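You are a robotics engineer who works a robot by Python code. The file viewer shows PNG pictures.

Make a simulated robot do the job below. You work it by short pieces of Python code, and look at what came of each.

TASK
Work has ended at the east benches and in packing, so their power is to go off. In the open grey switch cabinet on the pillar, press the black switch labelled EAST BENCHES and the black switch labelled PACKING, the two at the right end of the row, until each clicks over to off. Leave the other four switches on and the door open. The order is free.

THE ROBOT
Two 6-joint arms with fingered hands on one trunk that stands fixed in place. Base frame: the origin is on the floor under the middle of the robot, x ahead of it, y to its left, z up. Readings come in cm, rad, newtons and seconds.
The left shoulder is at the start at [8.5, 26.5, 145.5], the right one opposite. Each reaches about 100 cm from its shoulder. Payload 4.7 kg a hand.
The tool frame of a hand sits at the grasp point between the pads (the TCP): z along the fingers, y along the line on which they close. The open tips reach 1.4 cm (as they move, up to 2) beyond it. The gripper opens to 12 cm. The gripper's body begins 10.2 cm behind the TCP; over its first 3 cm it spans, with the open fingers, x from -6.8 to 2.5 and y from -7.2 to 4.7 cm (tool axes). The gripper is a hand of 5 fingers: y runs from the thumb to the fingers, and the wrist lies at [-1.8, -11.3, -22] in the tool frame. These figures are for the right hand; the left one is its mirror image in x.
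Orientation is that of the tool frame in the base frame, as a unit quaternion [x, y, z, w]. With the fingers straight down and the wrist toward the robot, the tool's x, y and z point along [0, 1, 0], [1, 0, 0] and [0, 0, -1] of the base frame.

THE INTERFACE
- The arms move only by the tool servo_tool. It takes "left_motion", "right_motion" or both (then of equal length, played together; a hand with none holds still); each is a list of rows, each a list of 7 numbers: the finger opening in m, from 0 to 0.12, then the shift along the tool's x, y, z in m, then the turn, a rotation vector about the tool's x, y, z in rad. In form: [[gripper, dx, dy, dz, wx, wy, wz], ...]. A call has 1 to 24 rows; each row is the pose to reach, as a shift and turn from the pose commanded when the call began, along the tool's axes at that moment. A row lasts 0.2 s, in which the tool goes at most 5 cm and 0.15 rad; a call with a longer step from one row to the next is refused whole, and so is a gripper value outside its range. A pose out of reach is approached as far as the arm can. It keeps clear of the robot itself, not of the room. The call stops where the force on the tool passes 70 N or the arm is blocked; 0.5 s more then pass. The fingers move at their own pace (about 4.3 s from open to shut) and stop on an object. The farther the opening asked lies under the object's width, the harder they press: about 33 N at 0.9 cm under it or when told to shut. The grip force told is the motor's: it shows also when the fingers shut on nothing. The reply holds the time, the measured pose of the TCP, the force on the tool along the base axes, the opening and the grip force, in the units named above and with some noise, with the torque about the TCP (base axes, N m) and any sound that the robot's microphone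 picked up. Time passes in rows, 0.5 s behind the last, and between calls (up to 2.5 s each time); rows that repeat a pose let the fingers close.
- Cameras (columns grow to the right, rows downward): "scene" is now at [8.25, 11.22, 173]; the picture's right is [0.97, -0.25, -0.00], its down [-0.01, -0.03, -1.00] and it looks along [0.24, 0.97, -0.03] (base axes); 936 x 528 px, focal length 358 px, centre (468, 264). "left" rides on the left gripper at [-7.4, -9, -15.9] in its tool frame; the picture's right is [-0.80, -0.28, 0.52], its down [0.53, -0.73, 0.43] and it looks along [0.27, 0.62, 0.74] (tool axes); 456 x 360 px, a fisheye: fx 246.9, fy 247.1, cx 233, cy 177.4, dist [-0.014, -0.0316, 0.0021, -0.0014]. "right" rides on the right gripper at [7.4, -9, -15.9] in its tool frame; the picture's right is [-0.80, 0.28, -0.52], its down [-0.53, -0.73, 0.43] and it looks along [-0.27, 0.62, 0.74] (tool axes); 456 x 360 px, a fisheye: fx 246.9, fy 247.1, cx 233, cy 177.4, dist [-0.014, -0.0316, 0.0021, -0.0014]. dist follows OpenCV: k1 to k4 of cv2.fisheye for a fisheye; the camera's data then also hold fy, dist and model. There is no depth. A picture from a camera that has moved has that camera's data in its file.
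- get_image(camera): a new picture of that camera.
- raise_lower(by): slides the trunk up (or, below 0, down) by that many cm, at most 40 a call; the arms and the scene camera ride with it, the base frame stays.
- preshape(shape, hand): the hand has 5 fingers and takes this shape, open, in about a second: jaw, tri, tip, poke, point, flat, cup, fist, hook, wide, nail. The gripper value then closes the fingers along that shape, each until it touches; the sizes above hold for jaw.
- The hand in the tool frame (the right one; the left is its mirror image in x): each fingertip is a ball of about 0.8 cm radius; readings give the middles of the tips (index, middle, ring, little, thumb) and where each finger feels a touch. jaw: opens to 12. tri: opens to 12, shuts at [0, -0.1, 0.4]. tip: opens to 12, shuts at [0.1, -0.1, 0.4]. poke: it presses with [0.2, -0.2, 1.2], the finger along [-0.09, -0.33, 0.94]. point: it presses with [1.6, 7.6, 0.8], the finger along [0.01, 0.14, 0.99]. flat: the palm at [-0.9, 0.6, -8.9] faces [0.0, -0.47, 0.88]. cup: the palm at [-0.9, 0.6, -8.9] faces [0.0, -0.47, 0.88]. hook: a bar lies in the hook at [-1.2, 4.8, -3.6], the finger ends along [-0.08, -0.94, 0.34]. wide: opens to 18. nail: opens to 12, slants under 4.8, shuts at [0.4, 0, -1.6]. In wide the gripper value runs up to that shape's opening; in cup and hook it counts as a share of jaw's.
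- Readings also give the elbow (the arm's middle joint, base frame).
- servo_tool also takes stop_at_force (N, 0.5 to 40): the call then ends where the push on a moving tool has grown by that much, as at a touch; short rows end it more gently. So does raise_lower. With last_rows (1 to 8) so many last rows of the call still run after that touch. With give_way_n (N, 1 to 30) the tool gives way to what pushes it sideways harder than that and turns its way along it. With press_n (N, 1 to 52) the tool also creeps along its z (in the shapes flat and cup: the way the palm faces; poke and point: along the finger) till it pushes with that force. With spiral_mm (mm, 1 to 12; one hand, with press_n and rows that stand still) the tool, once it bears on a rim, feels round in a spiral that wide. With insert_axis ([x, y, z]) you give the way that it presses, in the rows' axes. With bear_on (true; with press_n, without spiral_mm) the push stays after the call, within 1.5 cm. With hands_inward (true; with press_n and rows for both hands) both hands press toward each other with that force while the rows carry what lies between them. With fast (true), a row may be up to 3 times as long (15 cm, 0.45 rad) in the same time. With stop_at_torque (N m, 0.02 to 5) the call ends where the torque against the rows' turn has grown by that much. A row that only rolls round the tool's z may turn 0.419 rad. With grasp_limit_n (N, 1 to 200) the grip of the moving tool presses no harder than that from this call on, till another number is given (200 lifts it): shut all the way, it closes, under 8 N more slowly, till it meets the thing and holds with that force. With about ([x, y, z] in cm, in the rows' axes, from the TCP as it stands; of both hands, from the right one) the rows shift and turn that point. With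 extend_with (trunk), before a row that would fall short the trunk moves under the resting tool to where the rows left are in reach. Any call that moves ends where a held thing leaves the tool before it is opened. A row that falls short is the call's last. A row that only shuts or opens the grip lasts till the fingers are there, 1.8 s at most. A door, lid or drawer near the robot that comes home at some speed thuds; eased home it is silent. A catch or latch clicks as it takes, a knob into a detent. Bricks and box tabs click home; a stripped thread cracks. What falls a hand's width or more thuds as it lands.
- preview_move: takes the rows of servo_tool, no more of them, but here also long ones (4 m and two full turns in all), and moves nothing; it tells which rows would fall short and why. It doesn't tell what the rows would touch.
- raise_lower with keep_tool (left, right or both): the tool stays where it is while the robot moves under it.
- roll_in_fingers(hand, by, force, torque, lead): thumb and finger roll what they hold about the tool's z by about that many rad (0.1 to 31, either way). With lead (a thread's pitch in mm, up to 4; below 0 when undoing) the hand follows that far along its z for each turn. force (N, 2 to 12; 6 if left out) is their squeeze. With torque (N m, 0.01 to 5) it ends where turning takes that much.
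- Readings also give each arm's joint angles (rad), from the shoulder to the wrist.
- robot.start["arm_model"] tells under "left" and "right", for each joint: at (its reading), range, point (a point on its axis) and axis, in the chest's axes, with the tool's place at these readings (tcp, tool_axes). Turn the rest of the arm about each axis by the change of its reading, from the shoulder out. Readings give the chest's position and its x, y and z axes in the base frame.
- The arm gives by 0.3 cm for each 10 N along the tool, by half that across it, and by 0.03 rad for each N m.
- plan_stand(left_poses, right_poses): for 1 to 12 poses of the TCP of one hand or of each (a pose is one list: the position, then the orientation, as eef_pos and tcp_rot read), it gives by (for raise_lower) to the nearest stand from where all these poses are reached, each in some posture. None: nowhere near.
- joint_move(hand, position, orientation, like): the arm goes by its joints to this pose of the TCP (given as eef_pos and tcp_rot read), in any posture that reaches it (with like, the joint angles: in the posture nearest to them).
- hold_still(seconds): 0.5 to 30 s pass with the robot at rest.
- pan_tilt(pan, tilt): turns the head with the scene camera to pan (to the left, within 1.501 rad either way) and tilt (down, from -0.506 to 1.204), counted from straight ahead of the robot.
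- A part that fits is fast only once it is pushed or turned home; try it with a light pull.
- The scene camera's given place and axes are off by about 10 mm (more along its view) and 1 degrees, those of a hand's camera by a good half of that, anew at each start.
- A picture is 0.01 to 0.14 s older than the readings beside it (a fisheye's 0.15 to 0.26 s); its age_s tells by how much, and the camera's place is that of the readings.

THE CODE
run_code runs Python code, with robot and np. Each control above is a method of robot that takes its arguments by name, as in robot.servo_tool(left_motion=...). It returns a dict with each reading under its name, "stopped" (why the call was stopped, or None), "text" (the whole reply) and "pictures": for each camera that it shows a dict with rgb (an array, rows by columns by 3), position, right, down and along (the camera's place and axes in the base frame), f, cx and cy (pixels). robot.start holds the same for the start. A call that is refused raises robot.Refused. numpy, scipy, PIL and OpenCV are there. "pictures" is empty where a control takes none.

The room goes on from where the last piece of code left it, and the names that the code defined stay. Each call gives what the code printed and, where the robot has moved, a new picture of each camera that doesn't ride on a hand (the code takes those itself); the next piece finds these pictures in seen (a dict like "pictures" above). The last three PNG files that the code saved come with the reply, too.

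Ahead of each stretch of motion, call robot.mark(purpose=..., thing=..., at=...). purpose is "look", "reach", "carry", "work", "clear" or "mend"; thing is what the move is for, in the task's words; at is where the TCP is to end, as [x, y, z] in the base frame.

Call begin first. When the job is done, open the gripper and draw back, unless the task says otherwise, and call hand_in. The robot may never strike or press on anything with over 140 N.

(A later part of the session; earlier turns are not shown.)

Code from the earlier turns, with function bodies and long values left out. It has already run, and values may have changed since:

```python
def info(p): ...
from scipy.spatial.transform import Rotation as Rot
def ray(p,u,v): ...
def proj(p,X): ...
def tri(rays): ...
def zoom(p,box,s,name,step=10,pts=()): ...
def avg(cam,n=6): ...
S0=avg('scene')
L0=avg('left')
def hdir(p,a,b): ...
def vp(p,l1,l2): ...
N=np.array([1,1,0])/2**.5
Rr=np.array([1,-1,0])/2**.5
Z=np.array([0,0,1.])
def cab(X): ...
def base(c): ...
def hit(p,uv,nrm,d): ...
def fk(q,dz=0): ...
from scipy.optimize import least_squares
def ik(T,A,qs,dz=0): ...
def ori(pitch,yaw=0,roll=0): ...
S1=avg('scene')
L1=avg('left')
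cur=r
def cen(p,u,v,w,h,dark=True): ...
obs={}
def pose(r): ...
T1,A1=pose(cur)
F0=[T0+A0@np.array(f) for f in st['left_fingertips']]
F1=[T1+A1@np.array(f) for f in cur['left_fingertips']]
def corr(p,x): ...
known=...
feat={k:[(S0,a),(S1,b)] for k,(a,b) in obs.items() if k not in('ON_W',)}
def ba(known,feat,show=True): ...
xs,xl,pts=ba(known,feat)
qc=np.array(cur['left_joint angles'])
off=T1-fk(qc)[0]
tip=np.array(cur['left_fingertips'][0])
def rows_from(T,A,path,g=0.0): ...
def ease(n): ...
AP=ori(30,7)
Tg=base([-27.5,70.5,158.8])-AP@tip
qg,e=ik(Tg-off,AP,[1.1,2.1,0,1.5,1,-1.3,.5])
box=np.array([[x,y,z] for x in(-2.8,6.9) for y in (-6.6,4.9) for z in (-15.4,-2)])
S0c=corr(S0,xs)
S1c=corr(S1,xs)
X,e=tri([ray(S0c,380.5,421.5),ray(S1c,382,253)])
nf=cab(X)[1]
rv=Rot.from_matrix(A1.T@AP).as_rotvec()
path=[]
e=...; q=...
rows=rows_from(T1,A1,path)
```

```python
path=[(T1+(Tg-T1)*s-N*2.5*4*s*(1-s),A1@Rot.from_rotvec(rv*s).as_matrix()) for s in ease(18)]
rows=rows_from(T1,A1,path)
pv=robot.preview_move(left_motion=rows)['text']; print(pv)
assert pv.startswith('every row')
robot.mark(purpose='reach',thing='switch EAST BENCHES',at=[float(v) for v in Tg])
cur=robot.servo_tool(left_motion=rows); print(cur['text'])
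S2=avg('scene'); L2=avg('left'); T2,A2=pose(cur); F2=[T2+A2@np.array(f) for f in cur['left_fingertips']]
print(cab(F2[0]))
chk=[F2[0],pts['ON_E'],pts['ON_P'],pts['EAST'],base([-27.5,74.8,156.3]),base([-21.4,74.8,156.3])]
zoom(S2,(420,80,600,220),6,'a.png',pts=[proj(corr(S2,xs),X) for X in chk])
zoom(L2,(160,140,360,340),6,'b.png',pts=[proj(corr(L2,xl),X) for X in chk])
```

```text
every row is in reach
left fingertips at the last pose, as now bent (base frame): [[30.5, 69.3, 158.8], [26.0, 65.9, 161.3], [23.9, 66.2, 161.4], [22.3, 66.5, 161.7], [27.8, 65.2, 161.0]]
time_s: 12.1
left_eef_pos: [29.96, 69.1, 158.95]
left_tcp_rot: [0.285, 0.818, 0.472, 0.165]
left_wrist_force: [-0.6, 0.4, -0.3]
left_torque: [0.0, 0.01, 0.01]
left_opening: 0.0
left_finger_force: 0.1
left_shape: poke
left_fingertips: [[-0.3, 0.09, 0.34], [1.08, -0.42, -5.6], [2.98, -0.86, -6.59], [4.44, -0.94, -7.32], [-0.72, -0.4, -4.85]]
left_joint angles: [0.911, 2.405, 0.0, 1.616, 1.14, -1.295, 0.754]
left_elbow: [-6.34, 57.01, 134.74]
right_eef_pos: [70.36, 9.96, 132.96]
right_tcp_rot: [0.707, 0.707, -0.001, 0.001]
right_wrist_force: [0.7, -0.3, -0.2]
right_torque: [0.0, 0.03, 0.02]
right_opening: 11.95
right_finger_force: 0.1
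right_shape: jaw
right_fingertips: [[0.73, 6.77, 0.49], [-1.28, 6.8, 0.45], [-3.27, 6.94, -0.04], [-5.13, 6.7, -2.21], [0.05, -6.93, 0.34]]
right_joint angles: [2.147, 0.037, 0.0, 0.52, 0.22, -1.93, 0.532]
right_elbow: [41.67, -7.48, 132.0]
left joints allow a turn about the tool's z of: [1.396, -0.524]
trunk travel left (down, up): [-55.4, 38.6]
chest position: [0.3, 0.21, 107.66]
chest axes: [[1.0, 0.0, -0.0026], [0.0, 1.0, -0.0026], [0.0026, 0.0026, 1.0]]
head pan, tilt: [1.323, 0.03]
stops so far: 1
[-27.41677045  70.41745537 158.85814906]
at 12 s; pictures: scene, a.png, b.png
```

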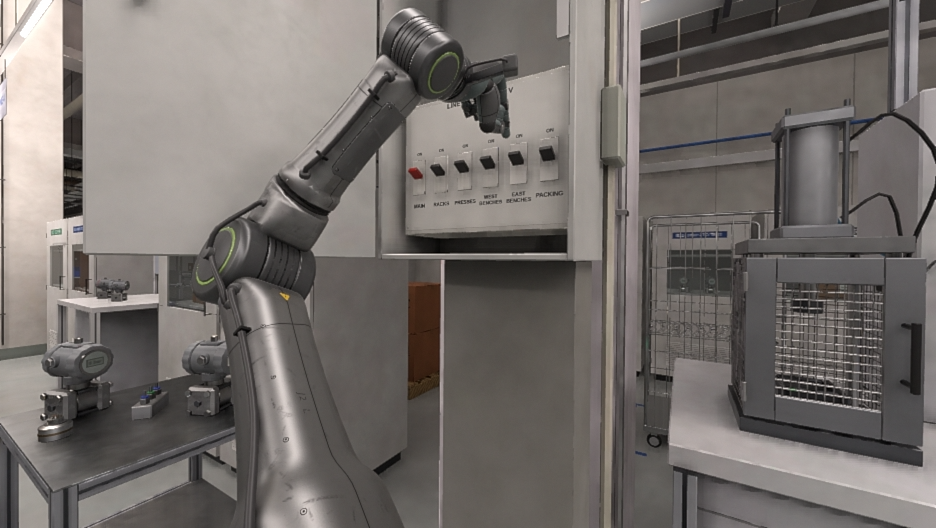

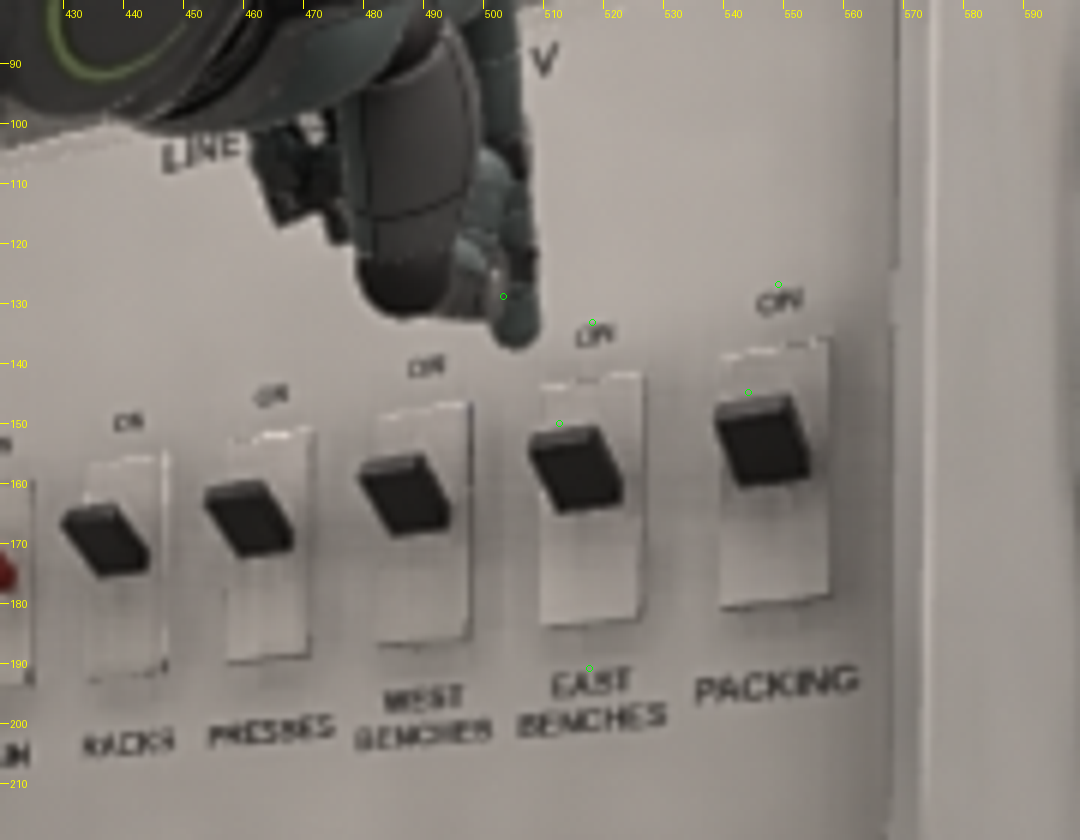

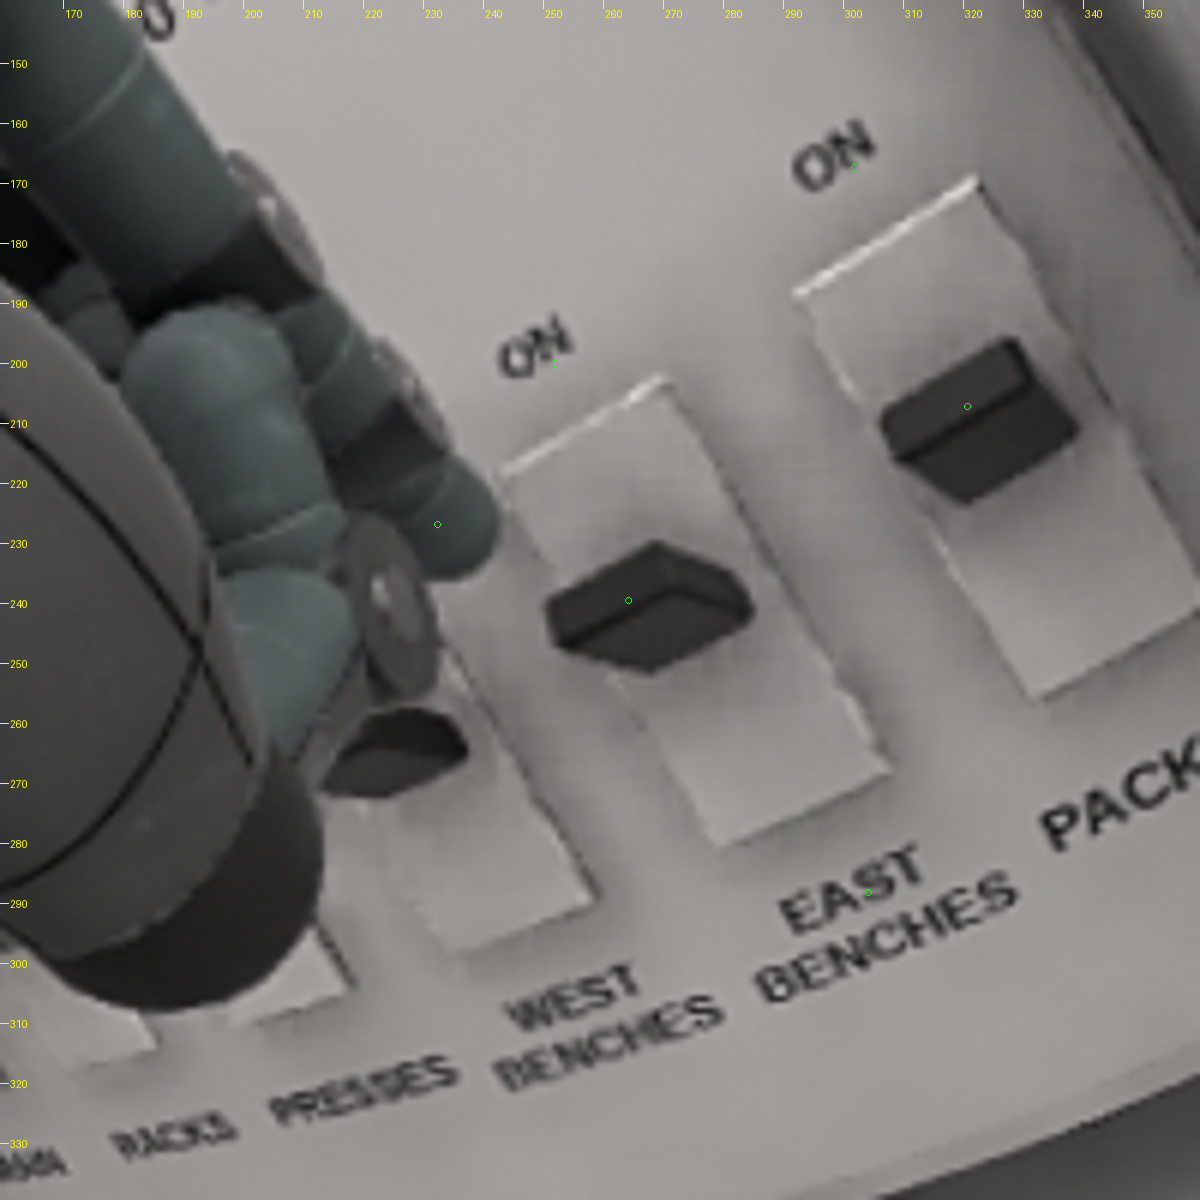

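```python
def z2(box,s): return lambda x,y:(box[0]+x/s-.5,box[1]+y/s-.5)
l=z2((160,140),6); s_=z2((420,80),6); s0=z2((470,310),10)
known2=known+[(S2,F2[0],s_(516,325)),(L2,F2[0],l(443,523))]
f2={k:list(v) for k,v in feat.items() if k in('MAIN','RACKS','PRESSES','ON_W','ON_E','ON_P','EAST','WEST','V')}
f2['ON_E']+=[(S2,s_(595,335)),(L2,l(535,347))]
f2['ON_P']+=[(S2,s_(779,301)),(L2,l(833,157))]
f2['ON_W']+=[(S2,s_(426,367))]
f2['EAST']+=[(S2,s_(591,683)),(L2,l(853,889))]
f2['WEST']+=[(S2,s_(424,697)),(L2,l(574,998))]
f2['PRESSES']+=[(S2,s_(270,731)),(L2,l(364,1089))]
f2['RACKS']+=[(S2,s_(128,744)),(L2,l(175,1136))]
f2['V']+=[(S2,s_(545,58))]
f2['Etip']=[(S0,s0(412,381)),(S2,s_(564,437)),(L2,l(610,595))]
f2['Ptip']=[(S0,s0(725,421)),(S2,s_(754,408)),(L2,l(955,398))]
f2['EtipTR']=[(S0,s0(466,364)),(S2,s_(597,425)),(L2,l(656,539))]
f2['EtipTL']=[(S0,s0(362,350)),(S2,s_(533,433)),(L2,l(543,600))]
f2['PtipTR']=[(S0,s0(786,402)),(S2,s_(791,393)),(L2,l(1014,333))]
f2['PtipTL']=[(S0,s0(670,390)),(S2,s_(718,403)),(L2,l(878,414))]
f2['EbaseBR']=[(S0,s0(510,456)),(S2,s_(624,505)),(L2,l(757,620))]
f2['EbaseBL']=[(S0,s0(402,440)),(S2,s_(558,514)),(L2,l(650,677))]
f2['PbaseBR']=[(S0,s0(823,503)),(S2,s_(811,479)),(L2,l(1082,435))]
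f2['PbaseBL']=[(S0,s0(712,487)),(S2,s_(738,489)),(L2,l(964,506))]
f2['EplBR']=[(S0,s0(545,641)),(S2,s_(640,618)),(L2,l(890,769))]
f2['EplBL']=[(S0,s0(375,612)),(S2,s_(541,627)),(L2,l(722,848))]
f2['PplBL']=[(S0,s0(677,671)),(S2,s_(721,608)),(L2,l(1040,701))]
def ba2(known,feat,imgs):
    keys=list(feat); X0=np.concatenate([tri([ray(corr(p,xl if p.get('model') else xs),*uv) for p,uv in feat[k]])[0] for k in keys]); m=12+3*len(imgs)
    def f(x):
        rs=[x[:3]/[.7,.7,1.3],x[3:6]/np.radians(.9),x[6:9]/[.4,.4,.7],x[9:12]/np.radians(.5)]
        c={}
        for j,p in enumerate(imgs):
            d=x[12+3*j:15+3*j]; rs.append(d/np.radians(.15 if p.get('model') else .25))
            c[id(p)]=corr(p,(x[6:12] if p.get('model') else x[:6])+np.r_[0,0,0,d])
        for p,X,uv in known: rs.append((proj(c[id(p)],X)-uv)/(1.5 if p.get('model') else 1.0))
        for i,k in enumerate(keys):
            for p,uv in feat[k]: rs.append((proj(c[id(p)],x[m+3*i:m+3+3*i])-uv)/.5)
        return np.concatenate(rs)
    s=least_squares(f,np.r_[np.zeros(m),X0]); x=s.x
    cov=np.linalg.inv(s.jac.T@s.jac); Bc=np.array([Rr,N,Z]); pts={k:x[m+3*i:m+3+3*i] for i,k in enumerate(keys)}
    print('scene',x[:3].round(2),np.degrees(x[3:6]).round(2),'left',x[6:9].round(2),np.degrees(x[9:12]).round(2),np.degrees(x[12:m]).round(2),'rms',np.sqrt(np.mean(s.fun**2)).round(2),'max',abs(s.fun).max().round(2))
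    for i,k in enumerate(keys): print(k,cab(pts[k]).round(2),np.sqrt(np.diag(Bc@cov[m+3*i:m+3+3*i,m+3*i:m+3+3*i]@Bc.T)).round(2))
    return x[:6],x[6:12],pts
xs2,xl2,pts2=ba2(known2,f2,[S0,S1,S2,L0,L1,L2])
```

```text
scene [ 0.8   0.41 -2.67] [ 1.44  0.17 -0.48] left [0.17 0.24 0.38] [ 0.23  0.23 -0.06] [ 0.09  0.03  0.1  -0.17  0.03 -0.05  0.19 -0.04 -0.08 -0.06  0.02 -0.07
  0.08 -0.04  0.01  0.    0.04  0.06] rms 0.44 max 2.05
MAIN [-52.55  77.43 148.63] [0.33 0.39 0.15]
RACKS [-46.27  77.33 148.64] [0.21 0.23 0.12]
PRESSES [-40.05  77.35 148.62] [0.18 0.22 0.11]
ON_W [-33.82  77.22 160.56] [0.14 0.18 0.1 ]
ON_E [-27.6   77.12 160.58] [0.11 0.17 0.08]
ON_P [-21.44  77.09 160.54] [0.1  0.25 0.08]
EAST [-27.7   77.2  149.22] [0.12 0.18 0.09]
WEST [-33.82  77.14 149.26] [0.15 0.18 0.1 ]
V [-29.42  77.12 170.  ] [0.12 0.19 0.09]
Etip [-27.55  74.39 156.49] [0.13 0.25 0.08]
Ptip [-21.43  74.58 156.47] [0.1  0.24 0.07]
EtipTR [-26.61  74.85 156.86] [0.13 0.26 0.08]
EtipTL [-28.74  74.7  156.89] [0.14 0.26 0.08]
PtipTR [-20.27  74.73 156.83] [0.09 0.24 0.07]
PtipTL [-22.57  74.72 156.85] [0.1  0.25 0.07]
EbaseBR [-26.43  76.55 154.69] [0.13 0.26 0.08]
EbaseBL [-28.64  76.5  154.68] [0.14 0.26 0.09]
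PbaseBR [-20.27  76.62 154.68] [0.1  0.24 0.08]
PbaseBL [-22.48  76.58 154.67] [0.11 0.25 0.08]
EplBR [-25.91  77.01 151.1 ] [0.13 0.24 0.1 ]
EplBL [-29.33  76.84 151.14] [0.14 0.24 0.1 ]
PplBL [-23.03  76.68 151.07] [0.11 0.23 0.09]
at 12 s; pictures: none, as the robot has not moved
```

```python
cmd=(Tg,AP)
def go(cs,A=None,**kw):
    global cmd,cur
    A=cmd[1] if A is None else A
    path=[(base(c)-A@tip,A) for c in cs]
    cur=robot.servo_tool(left_motion=rows_from(*cmd,path),**kw)
    cmd=path[-1] if not cur['stopped'] else pose(cur)
    T,a=pose(cur); print('tip',cab(T+a@np.array(cur['left_fingertips'][0])).round(2))
    print('\n'.join(x for x in cur['text'].splitlines() if not x.startswith(('right','chest','head','trunk'))))
def line(a,b,ss): a=np.array(a,float);b=np.array(b,float); return [a+(b-a)*s for s in ss]
def at(c): return [float(v) for v in base(c)-AP@tip]
def look():
    global S,L
    S=avg('scene',4);L=avg('left',4); zoom(S,(400,80,600,220),5,'a.png'); zoom(L,(130,130,360,340),4,'b.png')
c0=[-27.5,70.5,158.8]; c1=[-27.6,75.15,158.4]
robot.mark(purpose='reach',thing='switch EAST BENCHES',at=at(c1))
go(line(c0,c1,ease(5)),stop_at_force=8)
look()
print(robot.preview_move(left_motion=rows_from(*cmd,[(base(c)-AP@tip,AP) for c in line(c1,[-27.6,75.15,154.4],ease(8))]))['text'])
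```

```text
tip [-27.57  74.98 158.48]
time_s: 14.7
left_eef_pos: [33.08, 72.44, 158.57]
left_tcp_rot: [0.286, 0.817, 0.472, 0.165]
left_wrist_force: [-0.4, 0.2, -0.3]
left_torque: [0.0, -0.01, 0.02]
left_opening: 0.0
left_finger_force: 0.2
left_shape: poke
left_fingertips: [[-0.3, 0.09, 0.34], [1.08, -0.42, -5.6], [2.98, -0.86, -6.59], [4.44, -0.94, -7.32], [-0.72, -0.4, -4.85]]
left_joint angles: [0.853, 2.349, 0.0, 1.552, 1.087, -1.234, 0.744]
left_elbow: [-4.1, 58.2, 134.64]
left joints allow a turn about the tool's z of: [1.396, -0.698]
stops so far: 1
every row is in reach
left fingertips at the last pose, as now bent (base frame): [[33.7, 72.7, 154.4], [29.3, 69.2, 157.0], [27.1, 69.5, 157.0], [25.6, 69.9, 157.3], [31.1, 68.6, 156.6]]
at 15 s; pictures: scene, a.png, b.png
```

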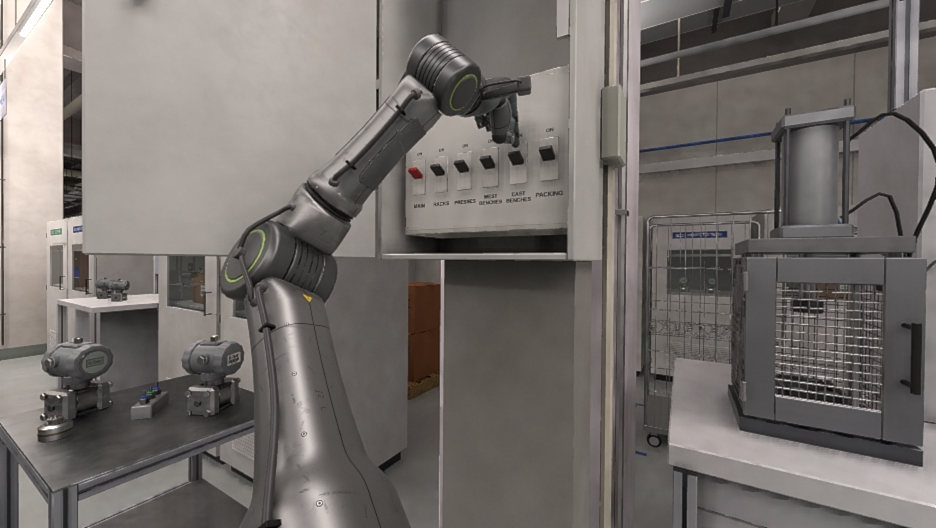

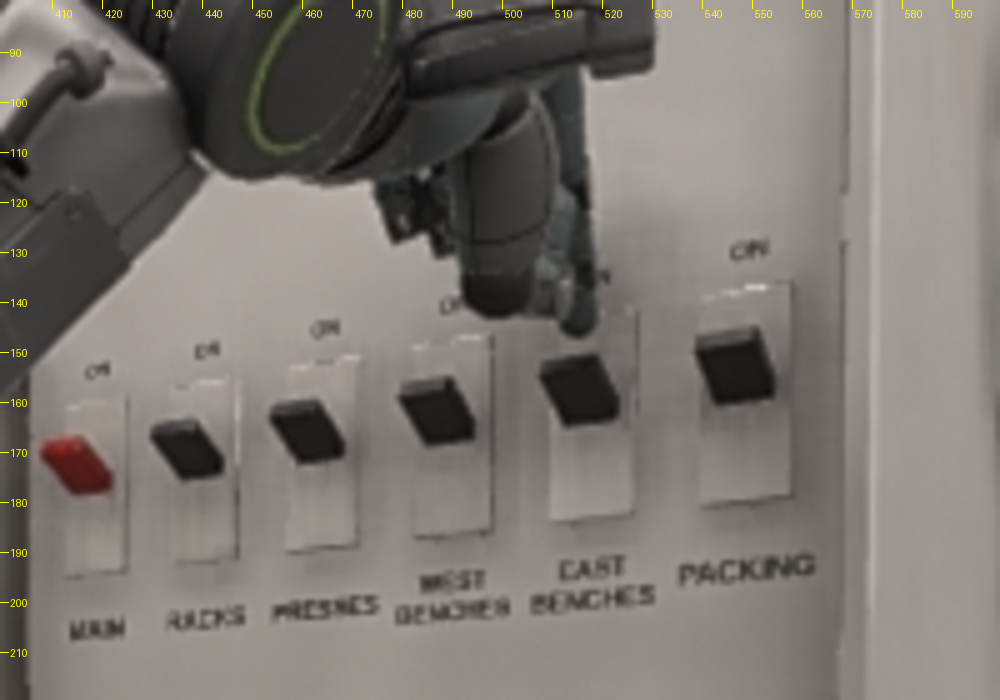

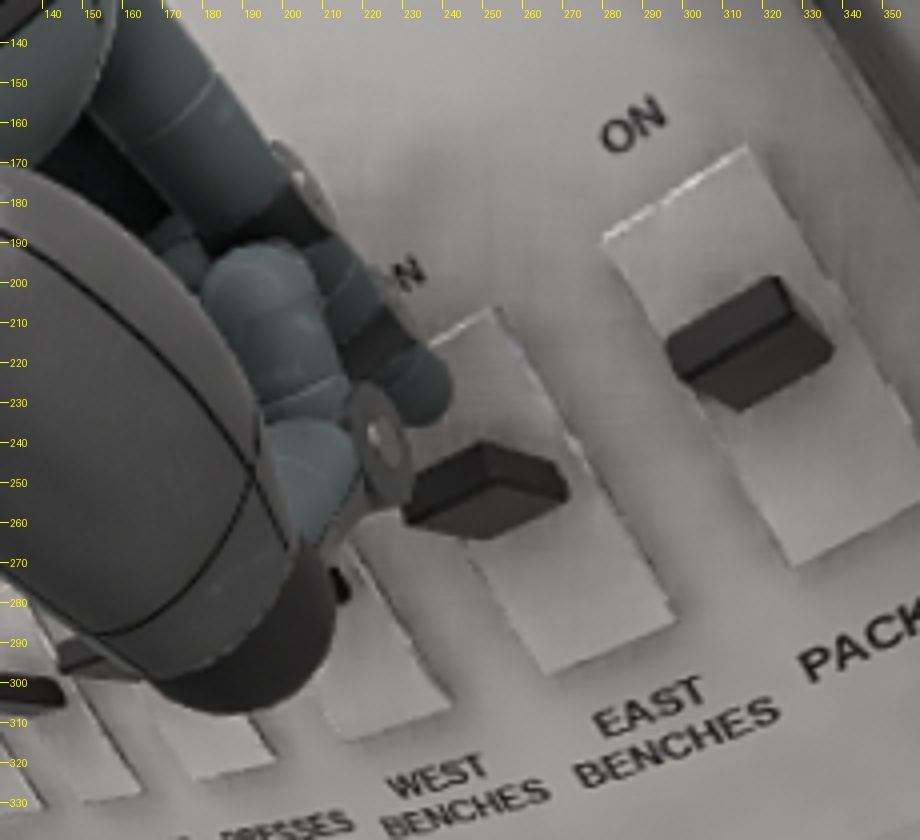

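```python
c2=[-27.6,75.25,155.2]
robot.mark(purpose='work',thing='switch EAST BENCHES',at=at(c2))
go(line(c1,c2,np.arange(1,9)/8),stop_at_force=25)
look()
```

```text
tip [-27.42  75.1  155.23]
time_s: 16.8
left_eef_pos: [33.26, 72.46, 155.44]
left_tcp_rot: [0.283, 0.818, 0.473, 0.163]
left_wrist_force: [-0.8, -1.8, 3.1]
left_torque: [0.01, -0.03, 0.02]
left_opening: 0.0
left_finger_force: 0.2
left_shape: poke
left_fingertips: [[-0.34, -0.03, 0.37], [1.08, -0.42, -5.6], [2.98, -0.86, -6.59], [4.44, -0.94, -7.32], [-0.72, -0.4, -4.85]]
left_touch: [[-0.29, -0.27, 0.88], -, -, -, -]
left_joint angles: [1.03, 2.187, 0.0, 1.676, 0.941, -1.405, 0.7]
left_elbow: [-0.84, 61.99, 130.26]
left joints allow a turn about the tool's z of: [1.745, -1.047]
heard: click
stops so far: 1
at 17 s; pictures: scene, a.png, b.png
```

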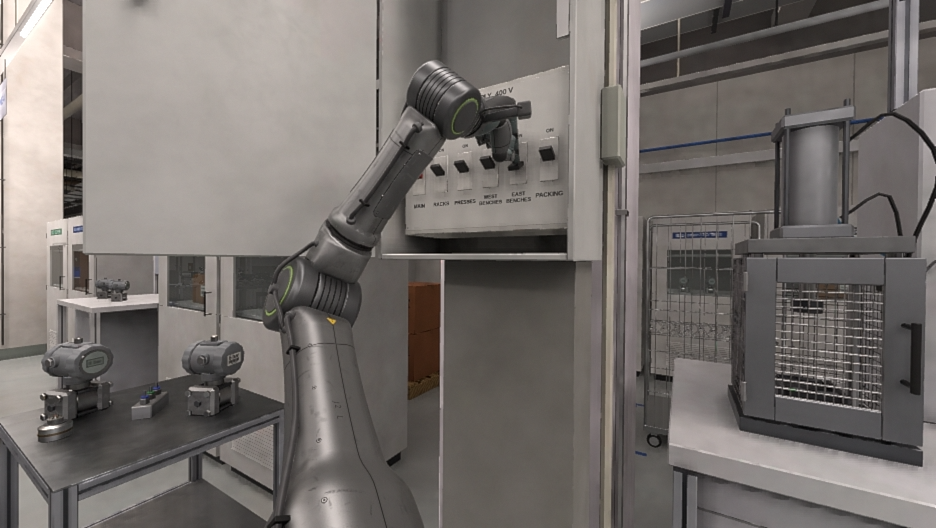

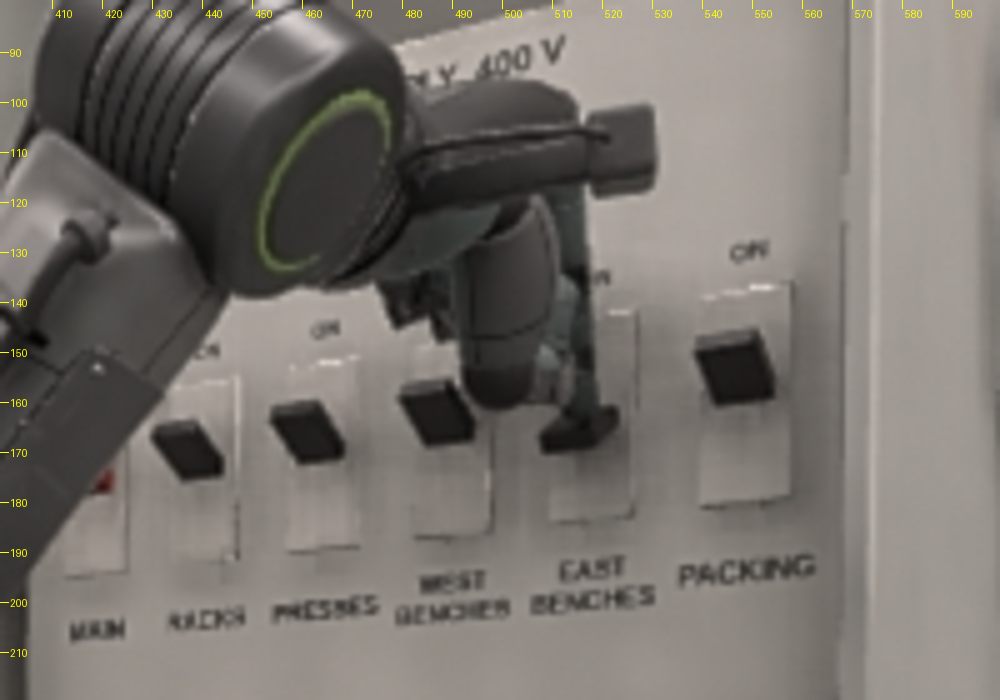

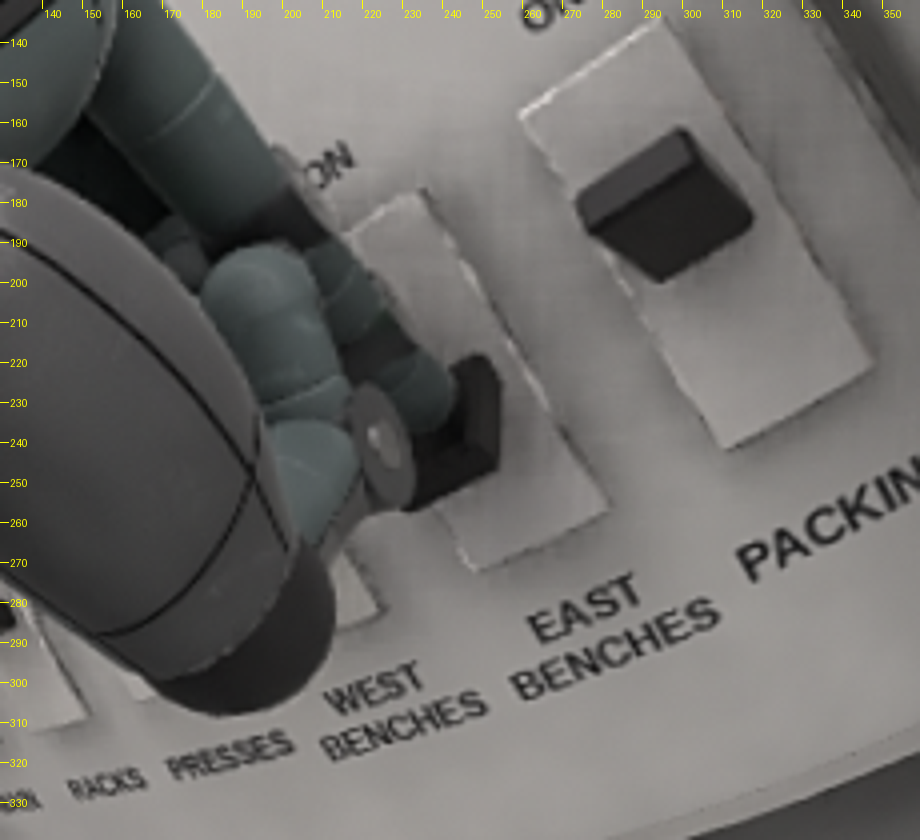

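```python
c3=[-21.5,75.15,158.4]
def bez(P,ss):
    P=np.array(P,float); return [(1-s)**3*P[0]+3*s*(1-s)**2*P[1]+3*s*s*(1-s)*P[2]+s**3*P[3] for s in ss]
cs=bez([c2,[-27.6,73.8,158.8],[-24.5,73.8,159.2],c3],ease(8)); print(np.round(cs,1))
pv=robot.preview_move(left_motion=rows_from(*cmd,[(base(c)-AP@tip,AP) for c in cs]))['text']; print(pv); assert pv.startswith('every row')
robot.mark(purpose='reach',thing='switch PACKING',at=at(c3))
go(cs)
look()
```

```text
[[-27.6  75.1 155.6]
 [-27.4  74.7 156.7]
 [-26.8  74.3 157.7]
 [-25.7  74.1 158.5]
 [-24.3  74.3 158.7]
 [-22.9  74.6 158.7]
 [-21.9  75.  158.5]
 [-21.5  75.2 158.4]]
every row is in reach
left fingertips at the last pose, as now bent (base frame): [[38.0, 68.3, 158.3], [33.6, 64.9, 160.9], [31.4, 65.2, 161.0], [29.9, 65.5, 161.3], [35.4, 64.3, 160.6]]
tip [-21.5   75.17 158.31]
time_s: 18.8
left_eef_pos: [37.53, 68.21, 158.47]
left_tcp_rot: [0.285, 0.818, 0.472, 0.163]
left_wrist_force: [0.1, 0.2, 0.3]
left_torque: [-0.01, 0.0, 0.02]
left_opening: 0.0
left_finger_force: 0.0
left_shape: poke
left_fingertips: [[-0.24, 0.05, 0.4], [1.08, -0.42, -5.6], [2.98, -0.86, -6.59], [4.44, -0.94, -7.32], [-0.72, -0.4, -4.85]]
left_joint angles: [0.674, 2.477, 0.0, 1.593, 1.138, -1.155, 0.946]
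left_elbow: [-4.43, 54.13, 138.84]
left joints allow a turn about the tool's z of: [1.396, -0.349]
stops so far: 1
at 19 s; pictures: scene, a.png, b.png
```

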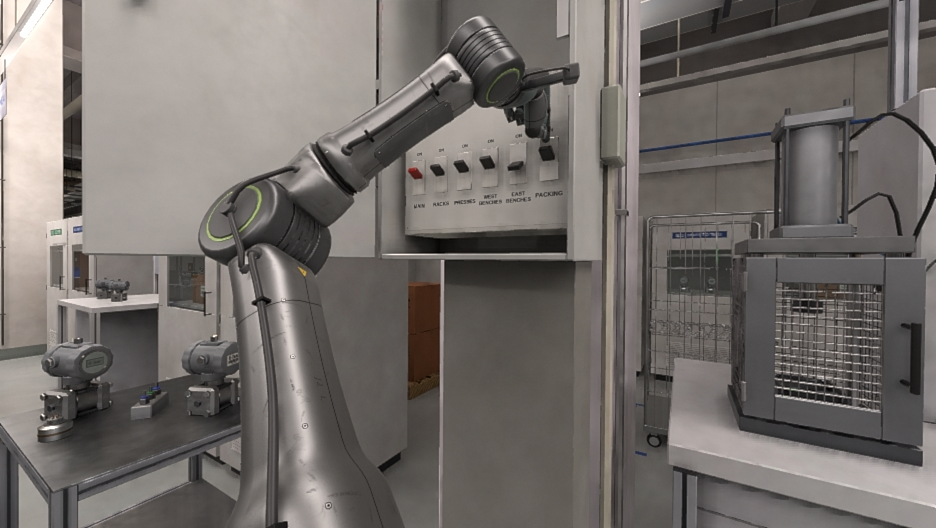

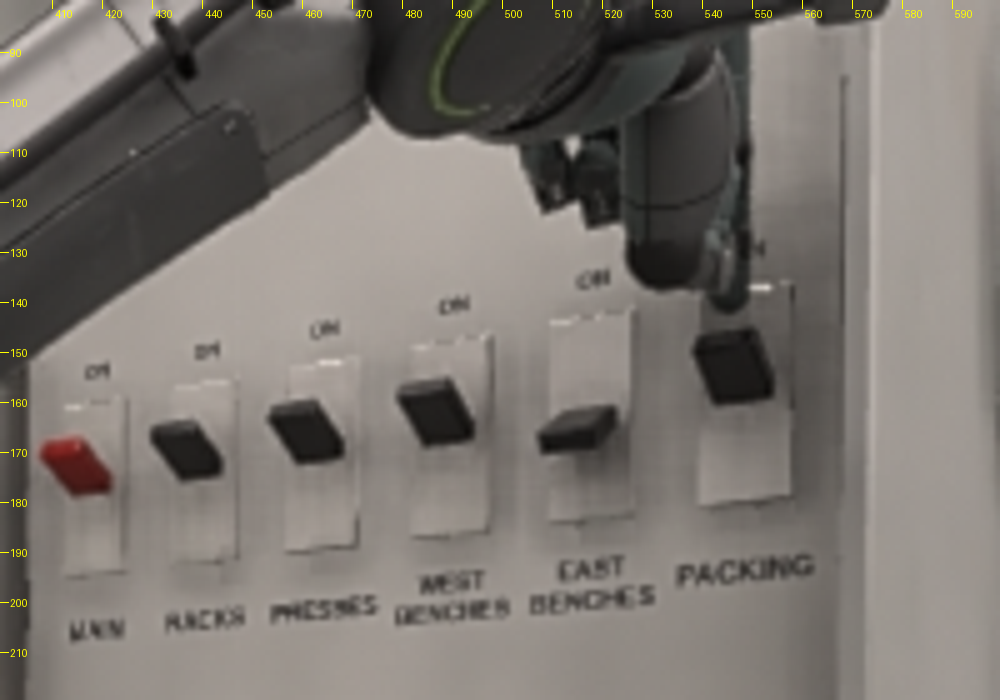

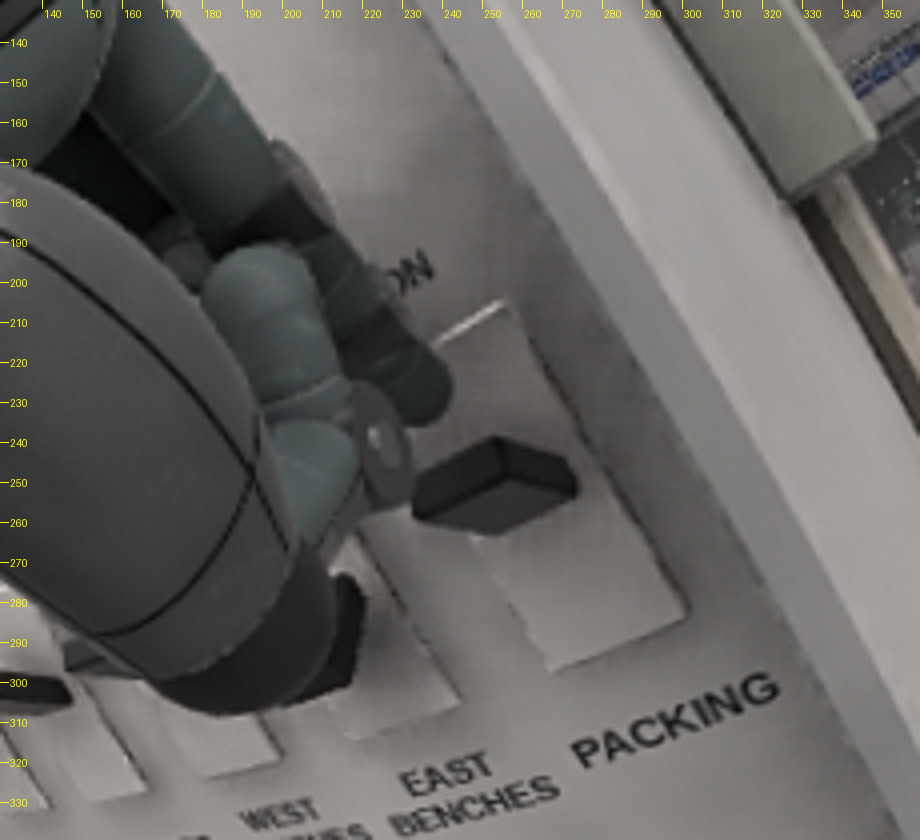

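```python
c4=[-21.45,75.25,155.25]
robot.mark(purpose='work',thing='switch PACKING',at=at(c4))
go(line(c3,c4,np.arange(1,9)/8),stop_at_force=25)
look()
```

```text
tip [-21.53  75.18 155.32]
time_s: 21.1
left_eef_pos: [37.52, 68.24, 155.48]
left_tcp_rot: [0.285, 0.817, 0.473, 0.164]
left_wrist_force: [-1.1, -0.9, 1.7]
left_torque: [-0.01, -0.03, -0.01]
left_opening: 0.0
left_finger_force: 0.2
left_shape: poke
left_fingertips: [[-0.24, 0.05, 0.4], [1.08, -0.42, -5.6], [2.98, -0.86, -6.59], [4.44, -0.94, -7.32], [-0.72, -0.4, -4.85]]
left_touch: [[-0.36, -0.31, 0.97], -, -, -, -]
left_joint angles: [0.77, 2.375, 0.0, 1.709, 1.038, -1.264, 0.963]
left_elbow: [-2.97, 57.21, 135.69]
left joints allow a turn about the tool's z of: [1.571, -0.524]
heard: click
stops so far: 1
at 21 s; pictures: scene, a.png, b.png
```

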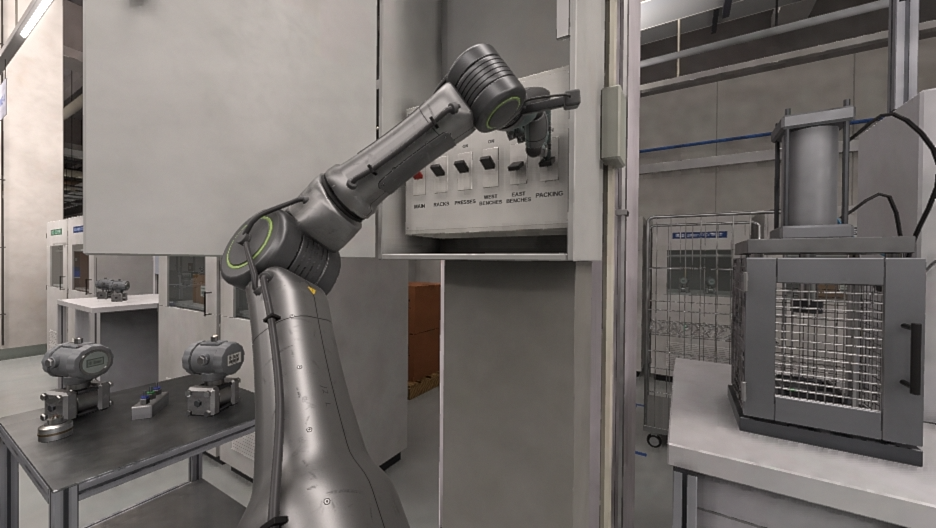

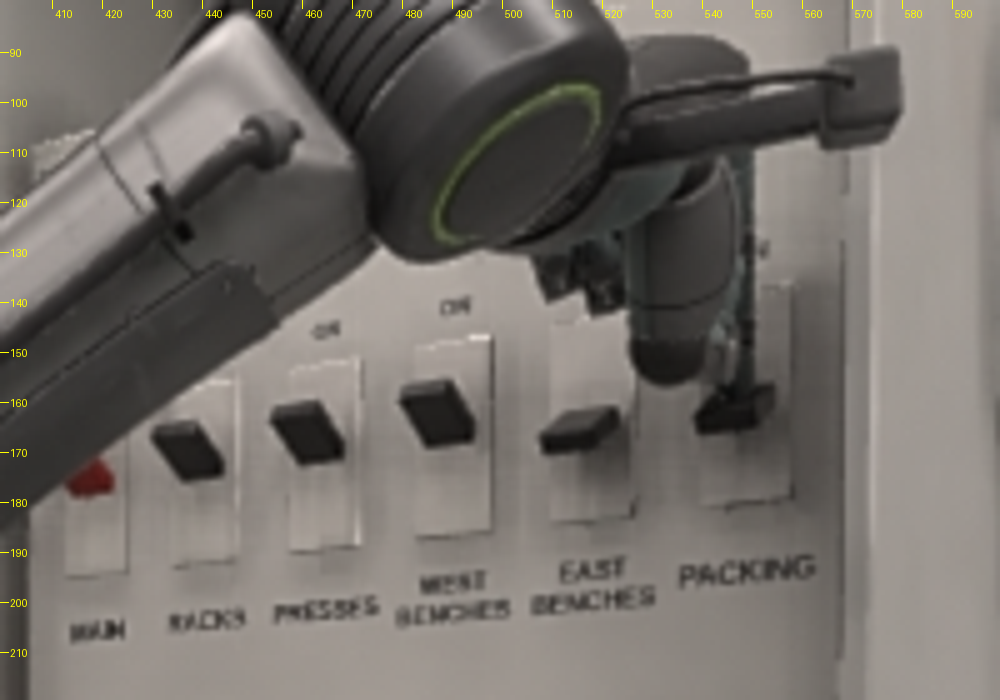

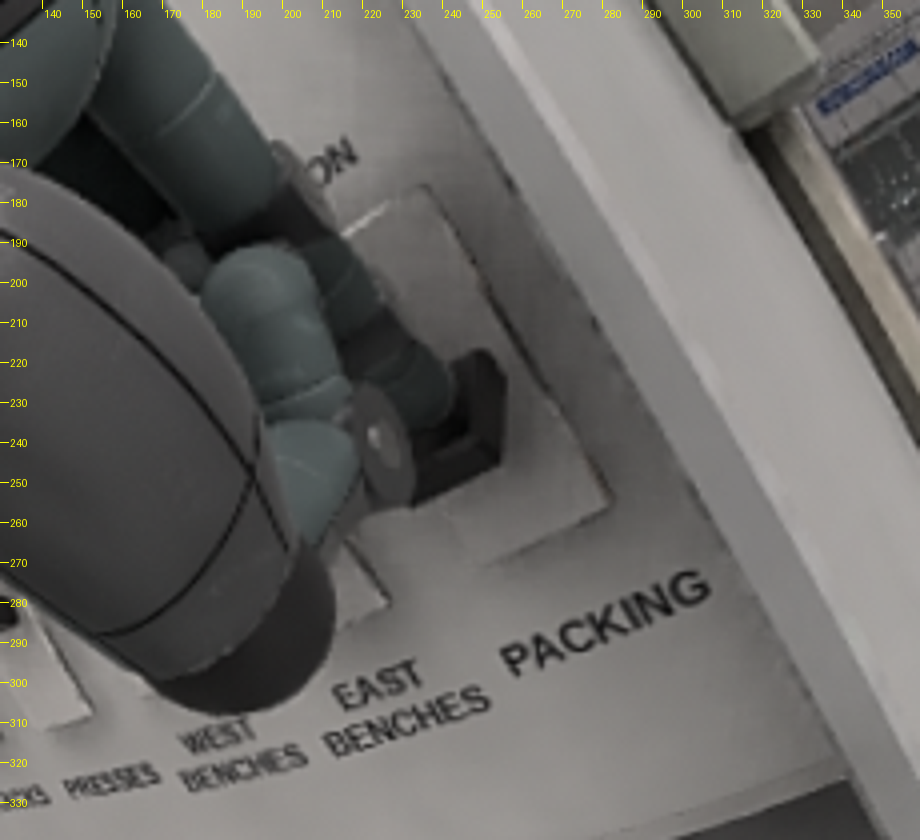

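```python
c5=[-27,57,155.5]
cs=bez([c4,[-21.6,72,158],[-25,64,156.5],c5],ease(10)); q=np.array(cur['left_joint angles'])
for c in cs:
    q,e=ik(base(c)-AP@tip-off,AP,q); p=fk(q)[2]; print(np.round(c,1),q.round(2),round(e,2),cab(p[3]).round(),cab(p[5]).round())
print(robot.preview_move(left_motion=rows_from(*cmd,[(base(c)-AP@tip,AP) for c in cs]))['text'])
```

```text
[-21.5  75.  155.5] [ 0.76  2.38  0.    1.7   1.04 -1.26  0.96] 0.0 [-43.  38. 136.] [-20.  49. 157.]
[-21.6  74.1 156. ] [ 0.77  2.4   0.    1.7   1.07 -1.26  0.96] 0.0 [-43.  37. 136.] [-21.  48. 157.]
[-22.   72.5 156.5] [ 0.79  2.42  0.    1.71  1.09 -1.27  0.95] 0.0 [-43.  36. 136.] [-21.  47. 158.]
[-22.6  70.3 156.8] [ 0.84  2.44  0.    1.73  1.12 -1.31  0.93] 0.0 [-44.  35. 136.] [-22.  45. 158.]
[-23.5  67.5 156.8] [ 0.9   2.46  0.    1.76  1.15 -1.35  0.9 ] 0.0 [-45.  33. 135.] [-23.  42. 158.]
[-24.6  64.5 156.5] [ 0.97  2.47  0.    1.8   1.19 -1.4   0.88] 0.0 [-46.  32. 135.] [-24.  39. 158.]
[-25.6  61.6 156.2] [ 1.04  2.5   0.    1.83  1.22 -1.44  0.86] 0.0 [-47.  31. 134.] [-25.  36. 158.]
[-26.3  59.2 155.8] [ 1.09  2.52  0.    1.86  1.26 -1.47  0.85] 0.0 [-47.  29. 133.] [-25.  33. 157.]
[-26.8  57.6 155.6] [ 1.11  2.54  0.    1.87  1.29 -1.48  0.84] 0.0 [-48.  28. 133.] [-26.  32. 157.]
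[-27.   57.  155.5] [ 1.12  2.55  0.    1.88  1.3  -1.49  0.84] 0.0 [-48.  28. 133.] [-26.  31. 157.]
every row is in reach
left fingertips at the last pose, as now bent (base frame): [[21.3, 59.4, 155.5], [16.8, 56.0, 158.0], [14.6, 56.3, 158.1], [13.1, 56.6, 158.4], [18.6, 55.4, 157.7]]
at 21 s; pictures: scene
```

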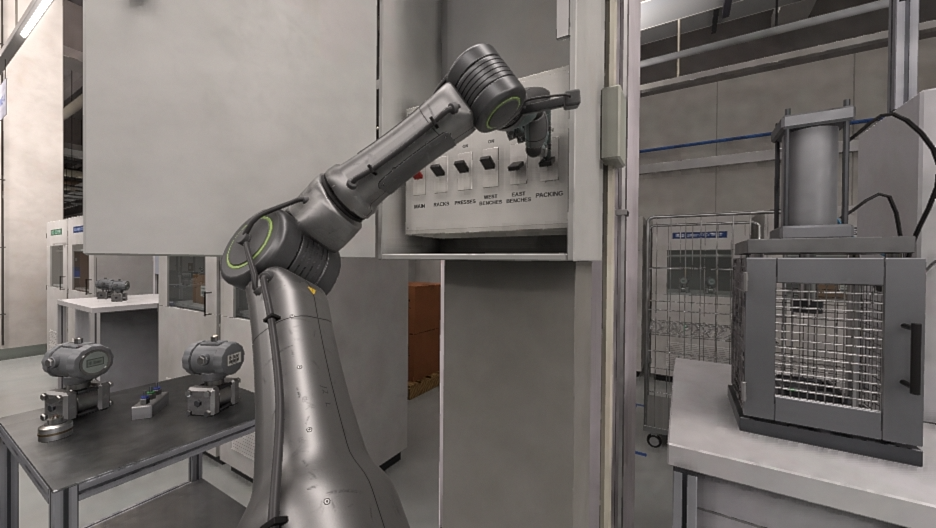

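```python
c5=[-27.5,58,155]
cs=bez([c4,[-21.6,72,158],[-25.3,64.5,156.3],c5],ease(10))
robot.mark(purpose='clear',thing='switch PACKING',at=at(c5))
go(cs)
if not cur['stopped']:
    cur=robot.preshape(shape='jaw',hand='left'); print(cur['text'])
look()
```

```text
tip [-27.54  58.03 154.78]
time_s: 23.6
left_eef_pos: [21.14, 60.37, 154.94]
left_tcp_rot: [0.285, 0.817, 0.473, 0.164]
left_wrist_force: [-0.5, 0.4, -1.3]
left_torque: [0.01, 0.01, 0.01]
left_opening: 0.0
left_finger_force: 0.0
left_shape: poke
left_fingertips: [[-0.24, 0.05, 0.4], [1.08, -0.42, -5.6], [2.98, -0.86, -6.59], [4.44, -0.94, -7.32], [-0.72, -0.4, -4.85]]
left_joint angles: [1.155, 2.503, 0.0, 1.89, 1.26, -1.515, 0.817]
left_elbow: [-12.27, 55.48, 131.65]
left joints allow a turn about the tool's z of: [1.396, -0.175]
stops so far: 1
time_s: 24.5
left_eef_pos: [21.12, 60.38, 154.93]
left_tcp_rot: [0.285, 0.818, 0.473, 0.164]
left_wrist_force: [0.3, 0.3, 0.2]
left_torque: [-0.02, 0.0, -0.03]
left_opening: 11.15
left_finger_force: 0.1
left_shape: jaw
left_fingertips: [[-0.61, 5.98, 0.62], [1.31, 6.41, 0.46], [3.28, 6.15, 0.17], [5.16, 5.7, -1.82], [0.0, -6.42, 0.41]]
left_joint angles: [1.154, 2.505, 0.0, 1.888, 1.264, -1.513, 0.815]
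left_elbow: [-12.27, 55.48, 131.65]
right_eef_pos: [70.37, 9.99, 132.93]
right_tcp_rot: [0.707, 0.707, -0.001, 0.001]
right_wrist_force: [0.5, 0.2, -0.5]
right_torque: [0.0, 0.0, 0.02]
right_opening: 11.95
right_finger_force: 0.2
right_shape: jaw
right_fingertips: [[0.73, 6.77, 0.49], [-1.28, 6.8, 0.45], [-3.27, 6.94, -0.04], [-5.13, 6.7, -2.21], [0.05, -6.93, 0.34]]
right_joint angles: [2.147, 0.037, 0.0, 0.517, 0.22, -1.929, 0.532]
right_elbow: [41.67, -7.48, 132.0]
trunk travel left (down, up): [-55.4, 38.6]
chest position: [0.27, 0.21, 107.66]
chest axes: [[1.0, 0.0, -0.0024], [0.0, 1.0, -0.0026], [0.0024, 0.0026, 1.0]]
head pan, tilt: [1.323, 0.03]
stops so far: 1
at 25 s; pictures: scene, a.png, b.png
```

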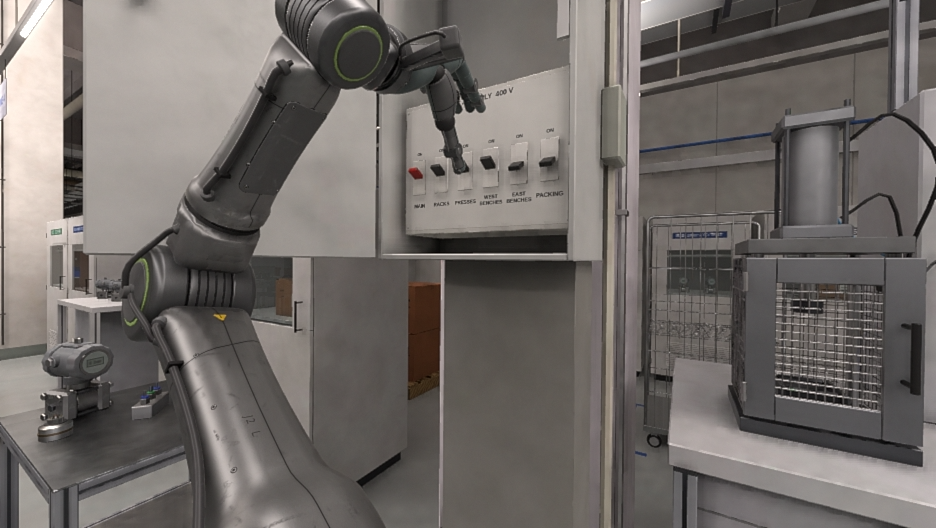

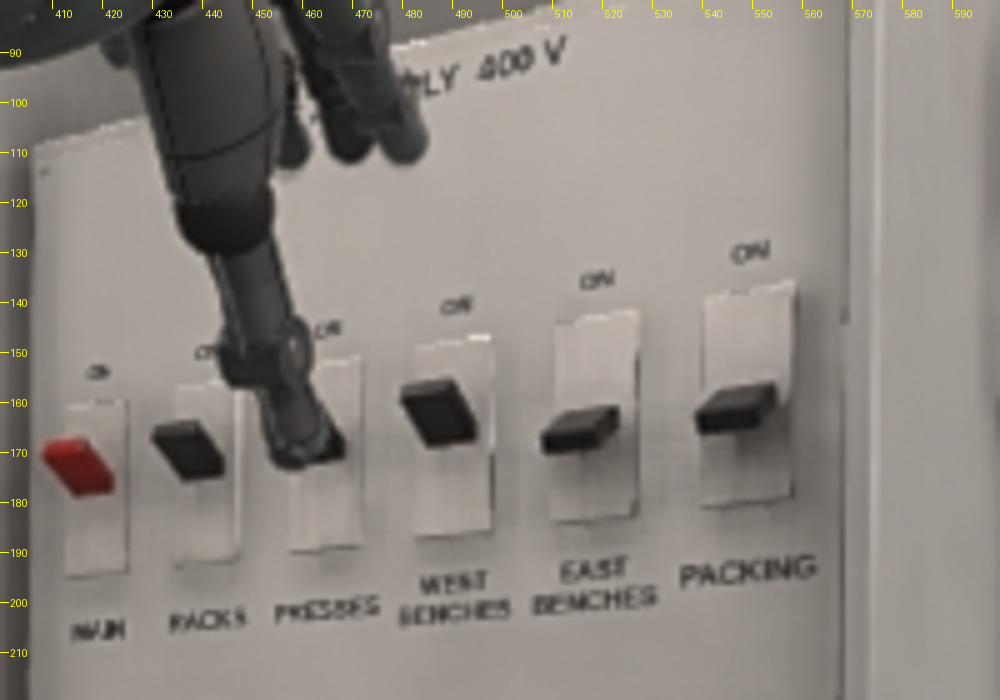

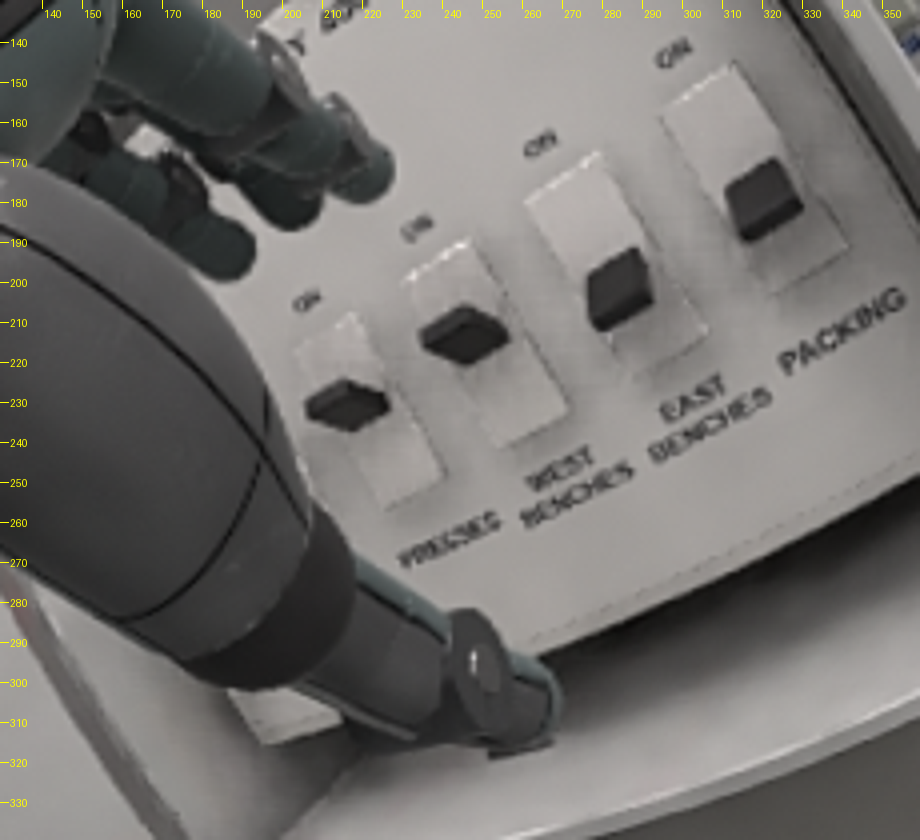

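Request:
hand_in()

```text
Handed in.
```

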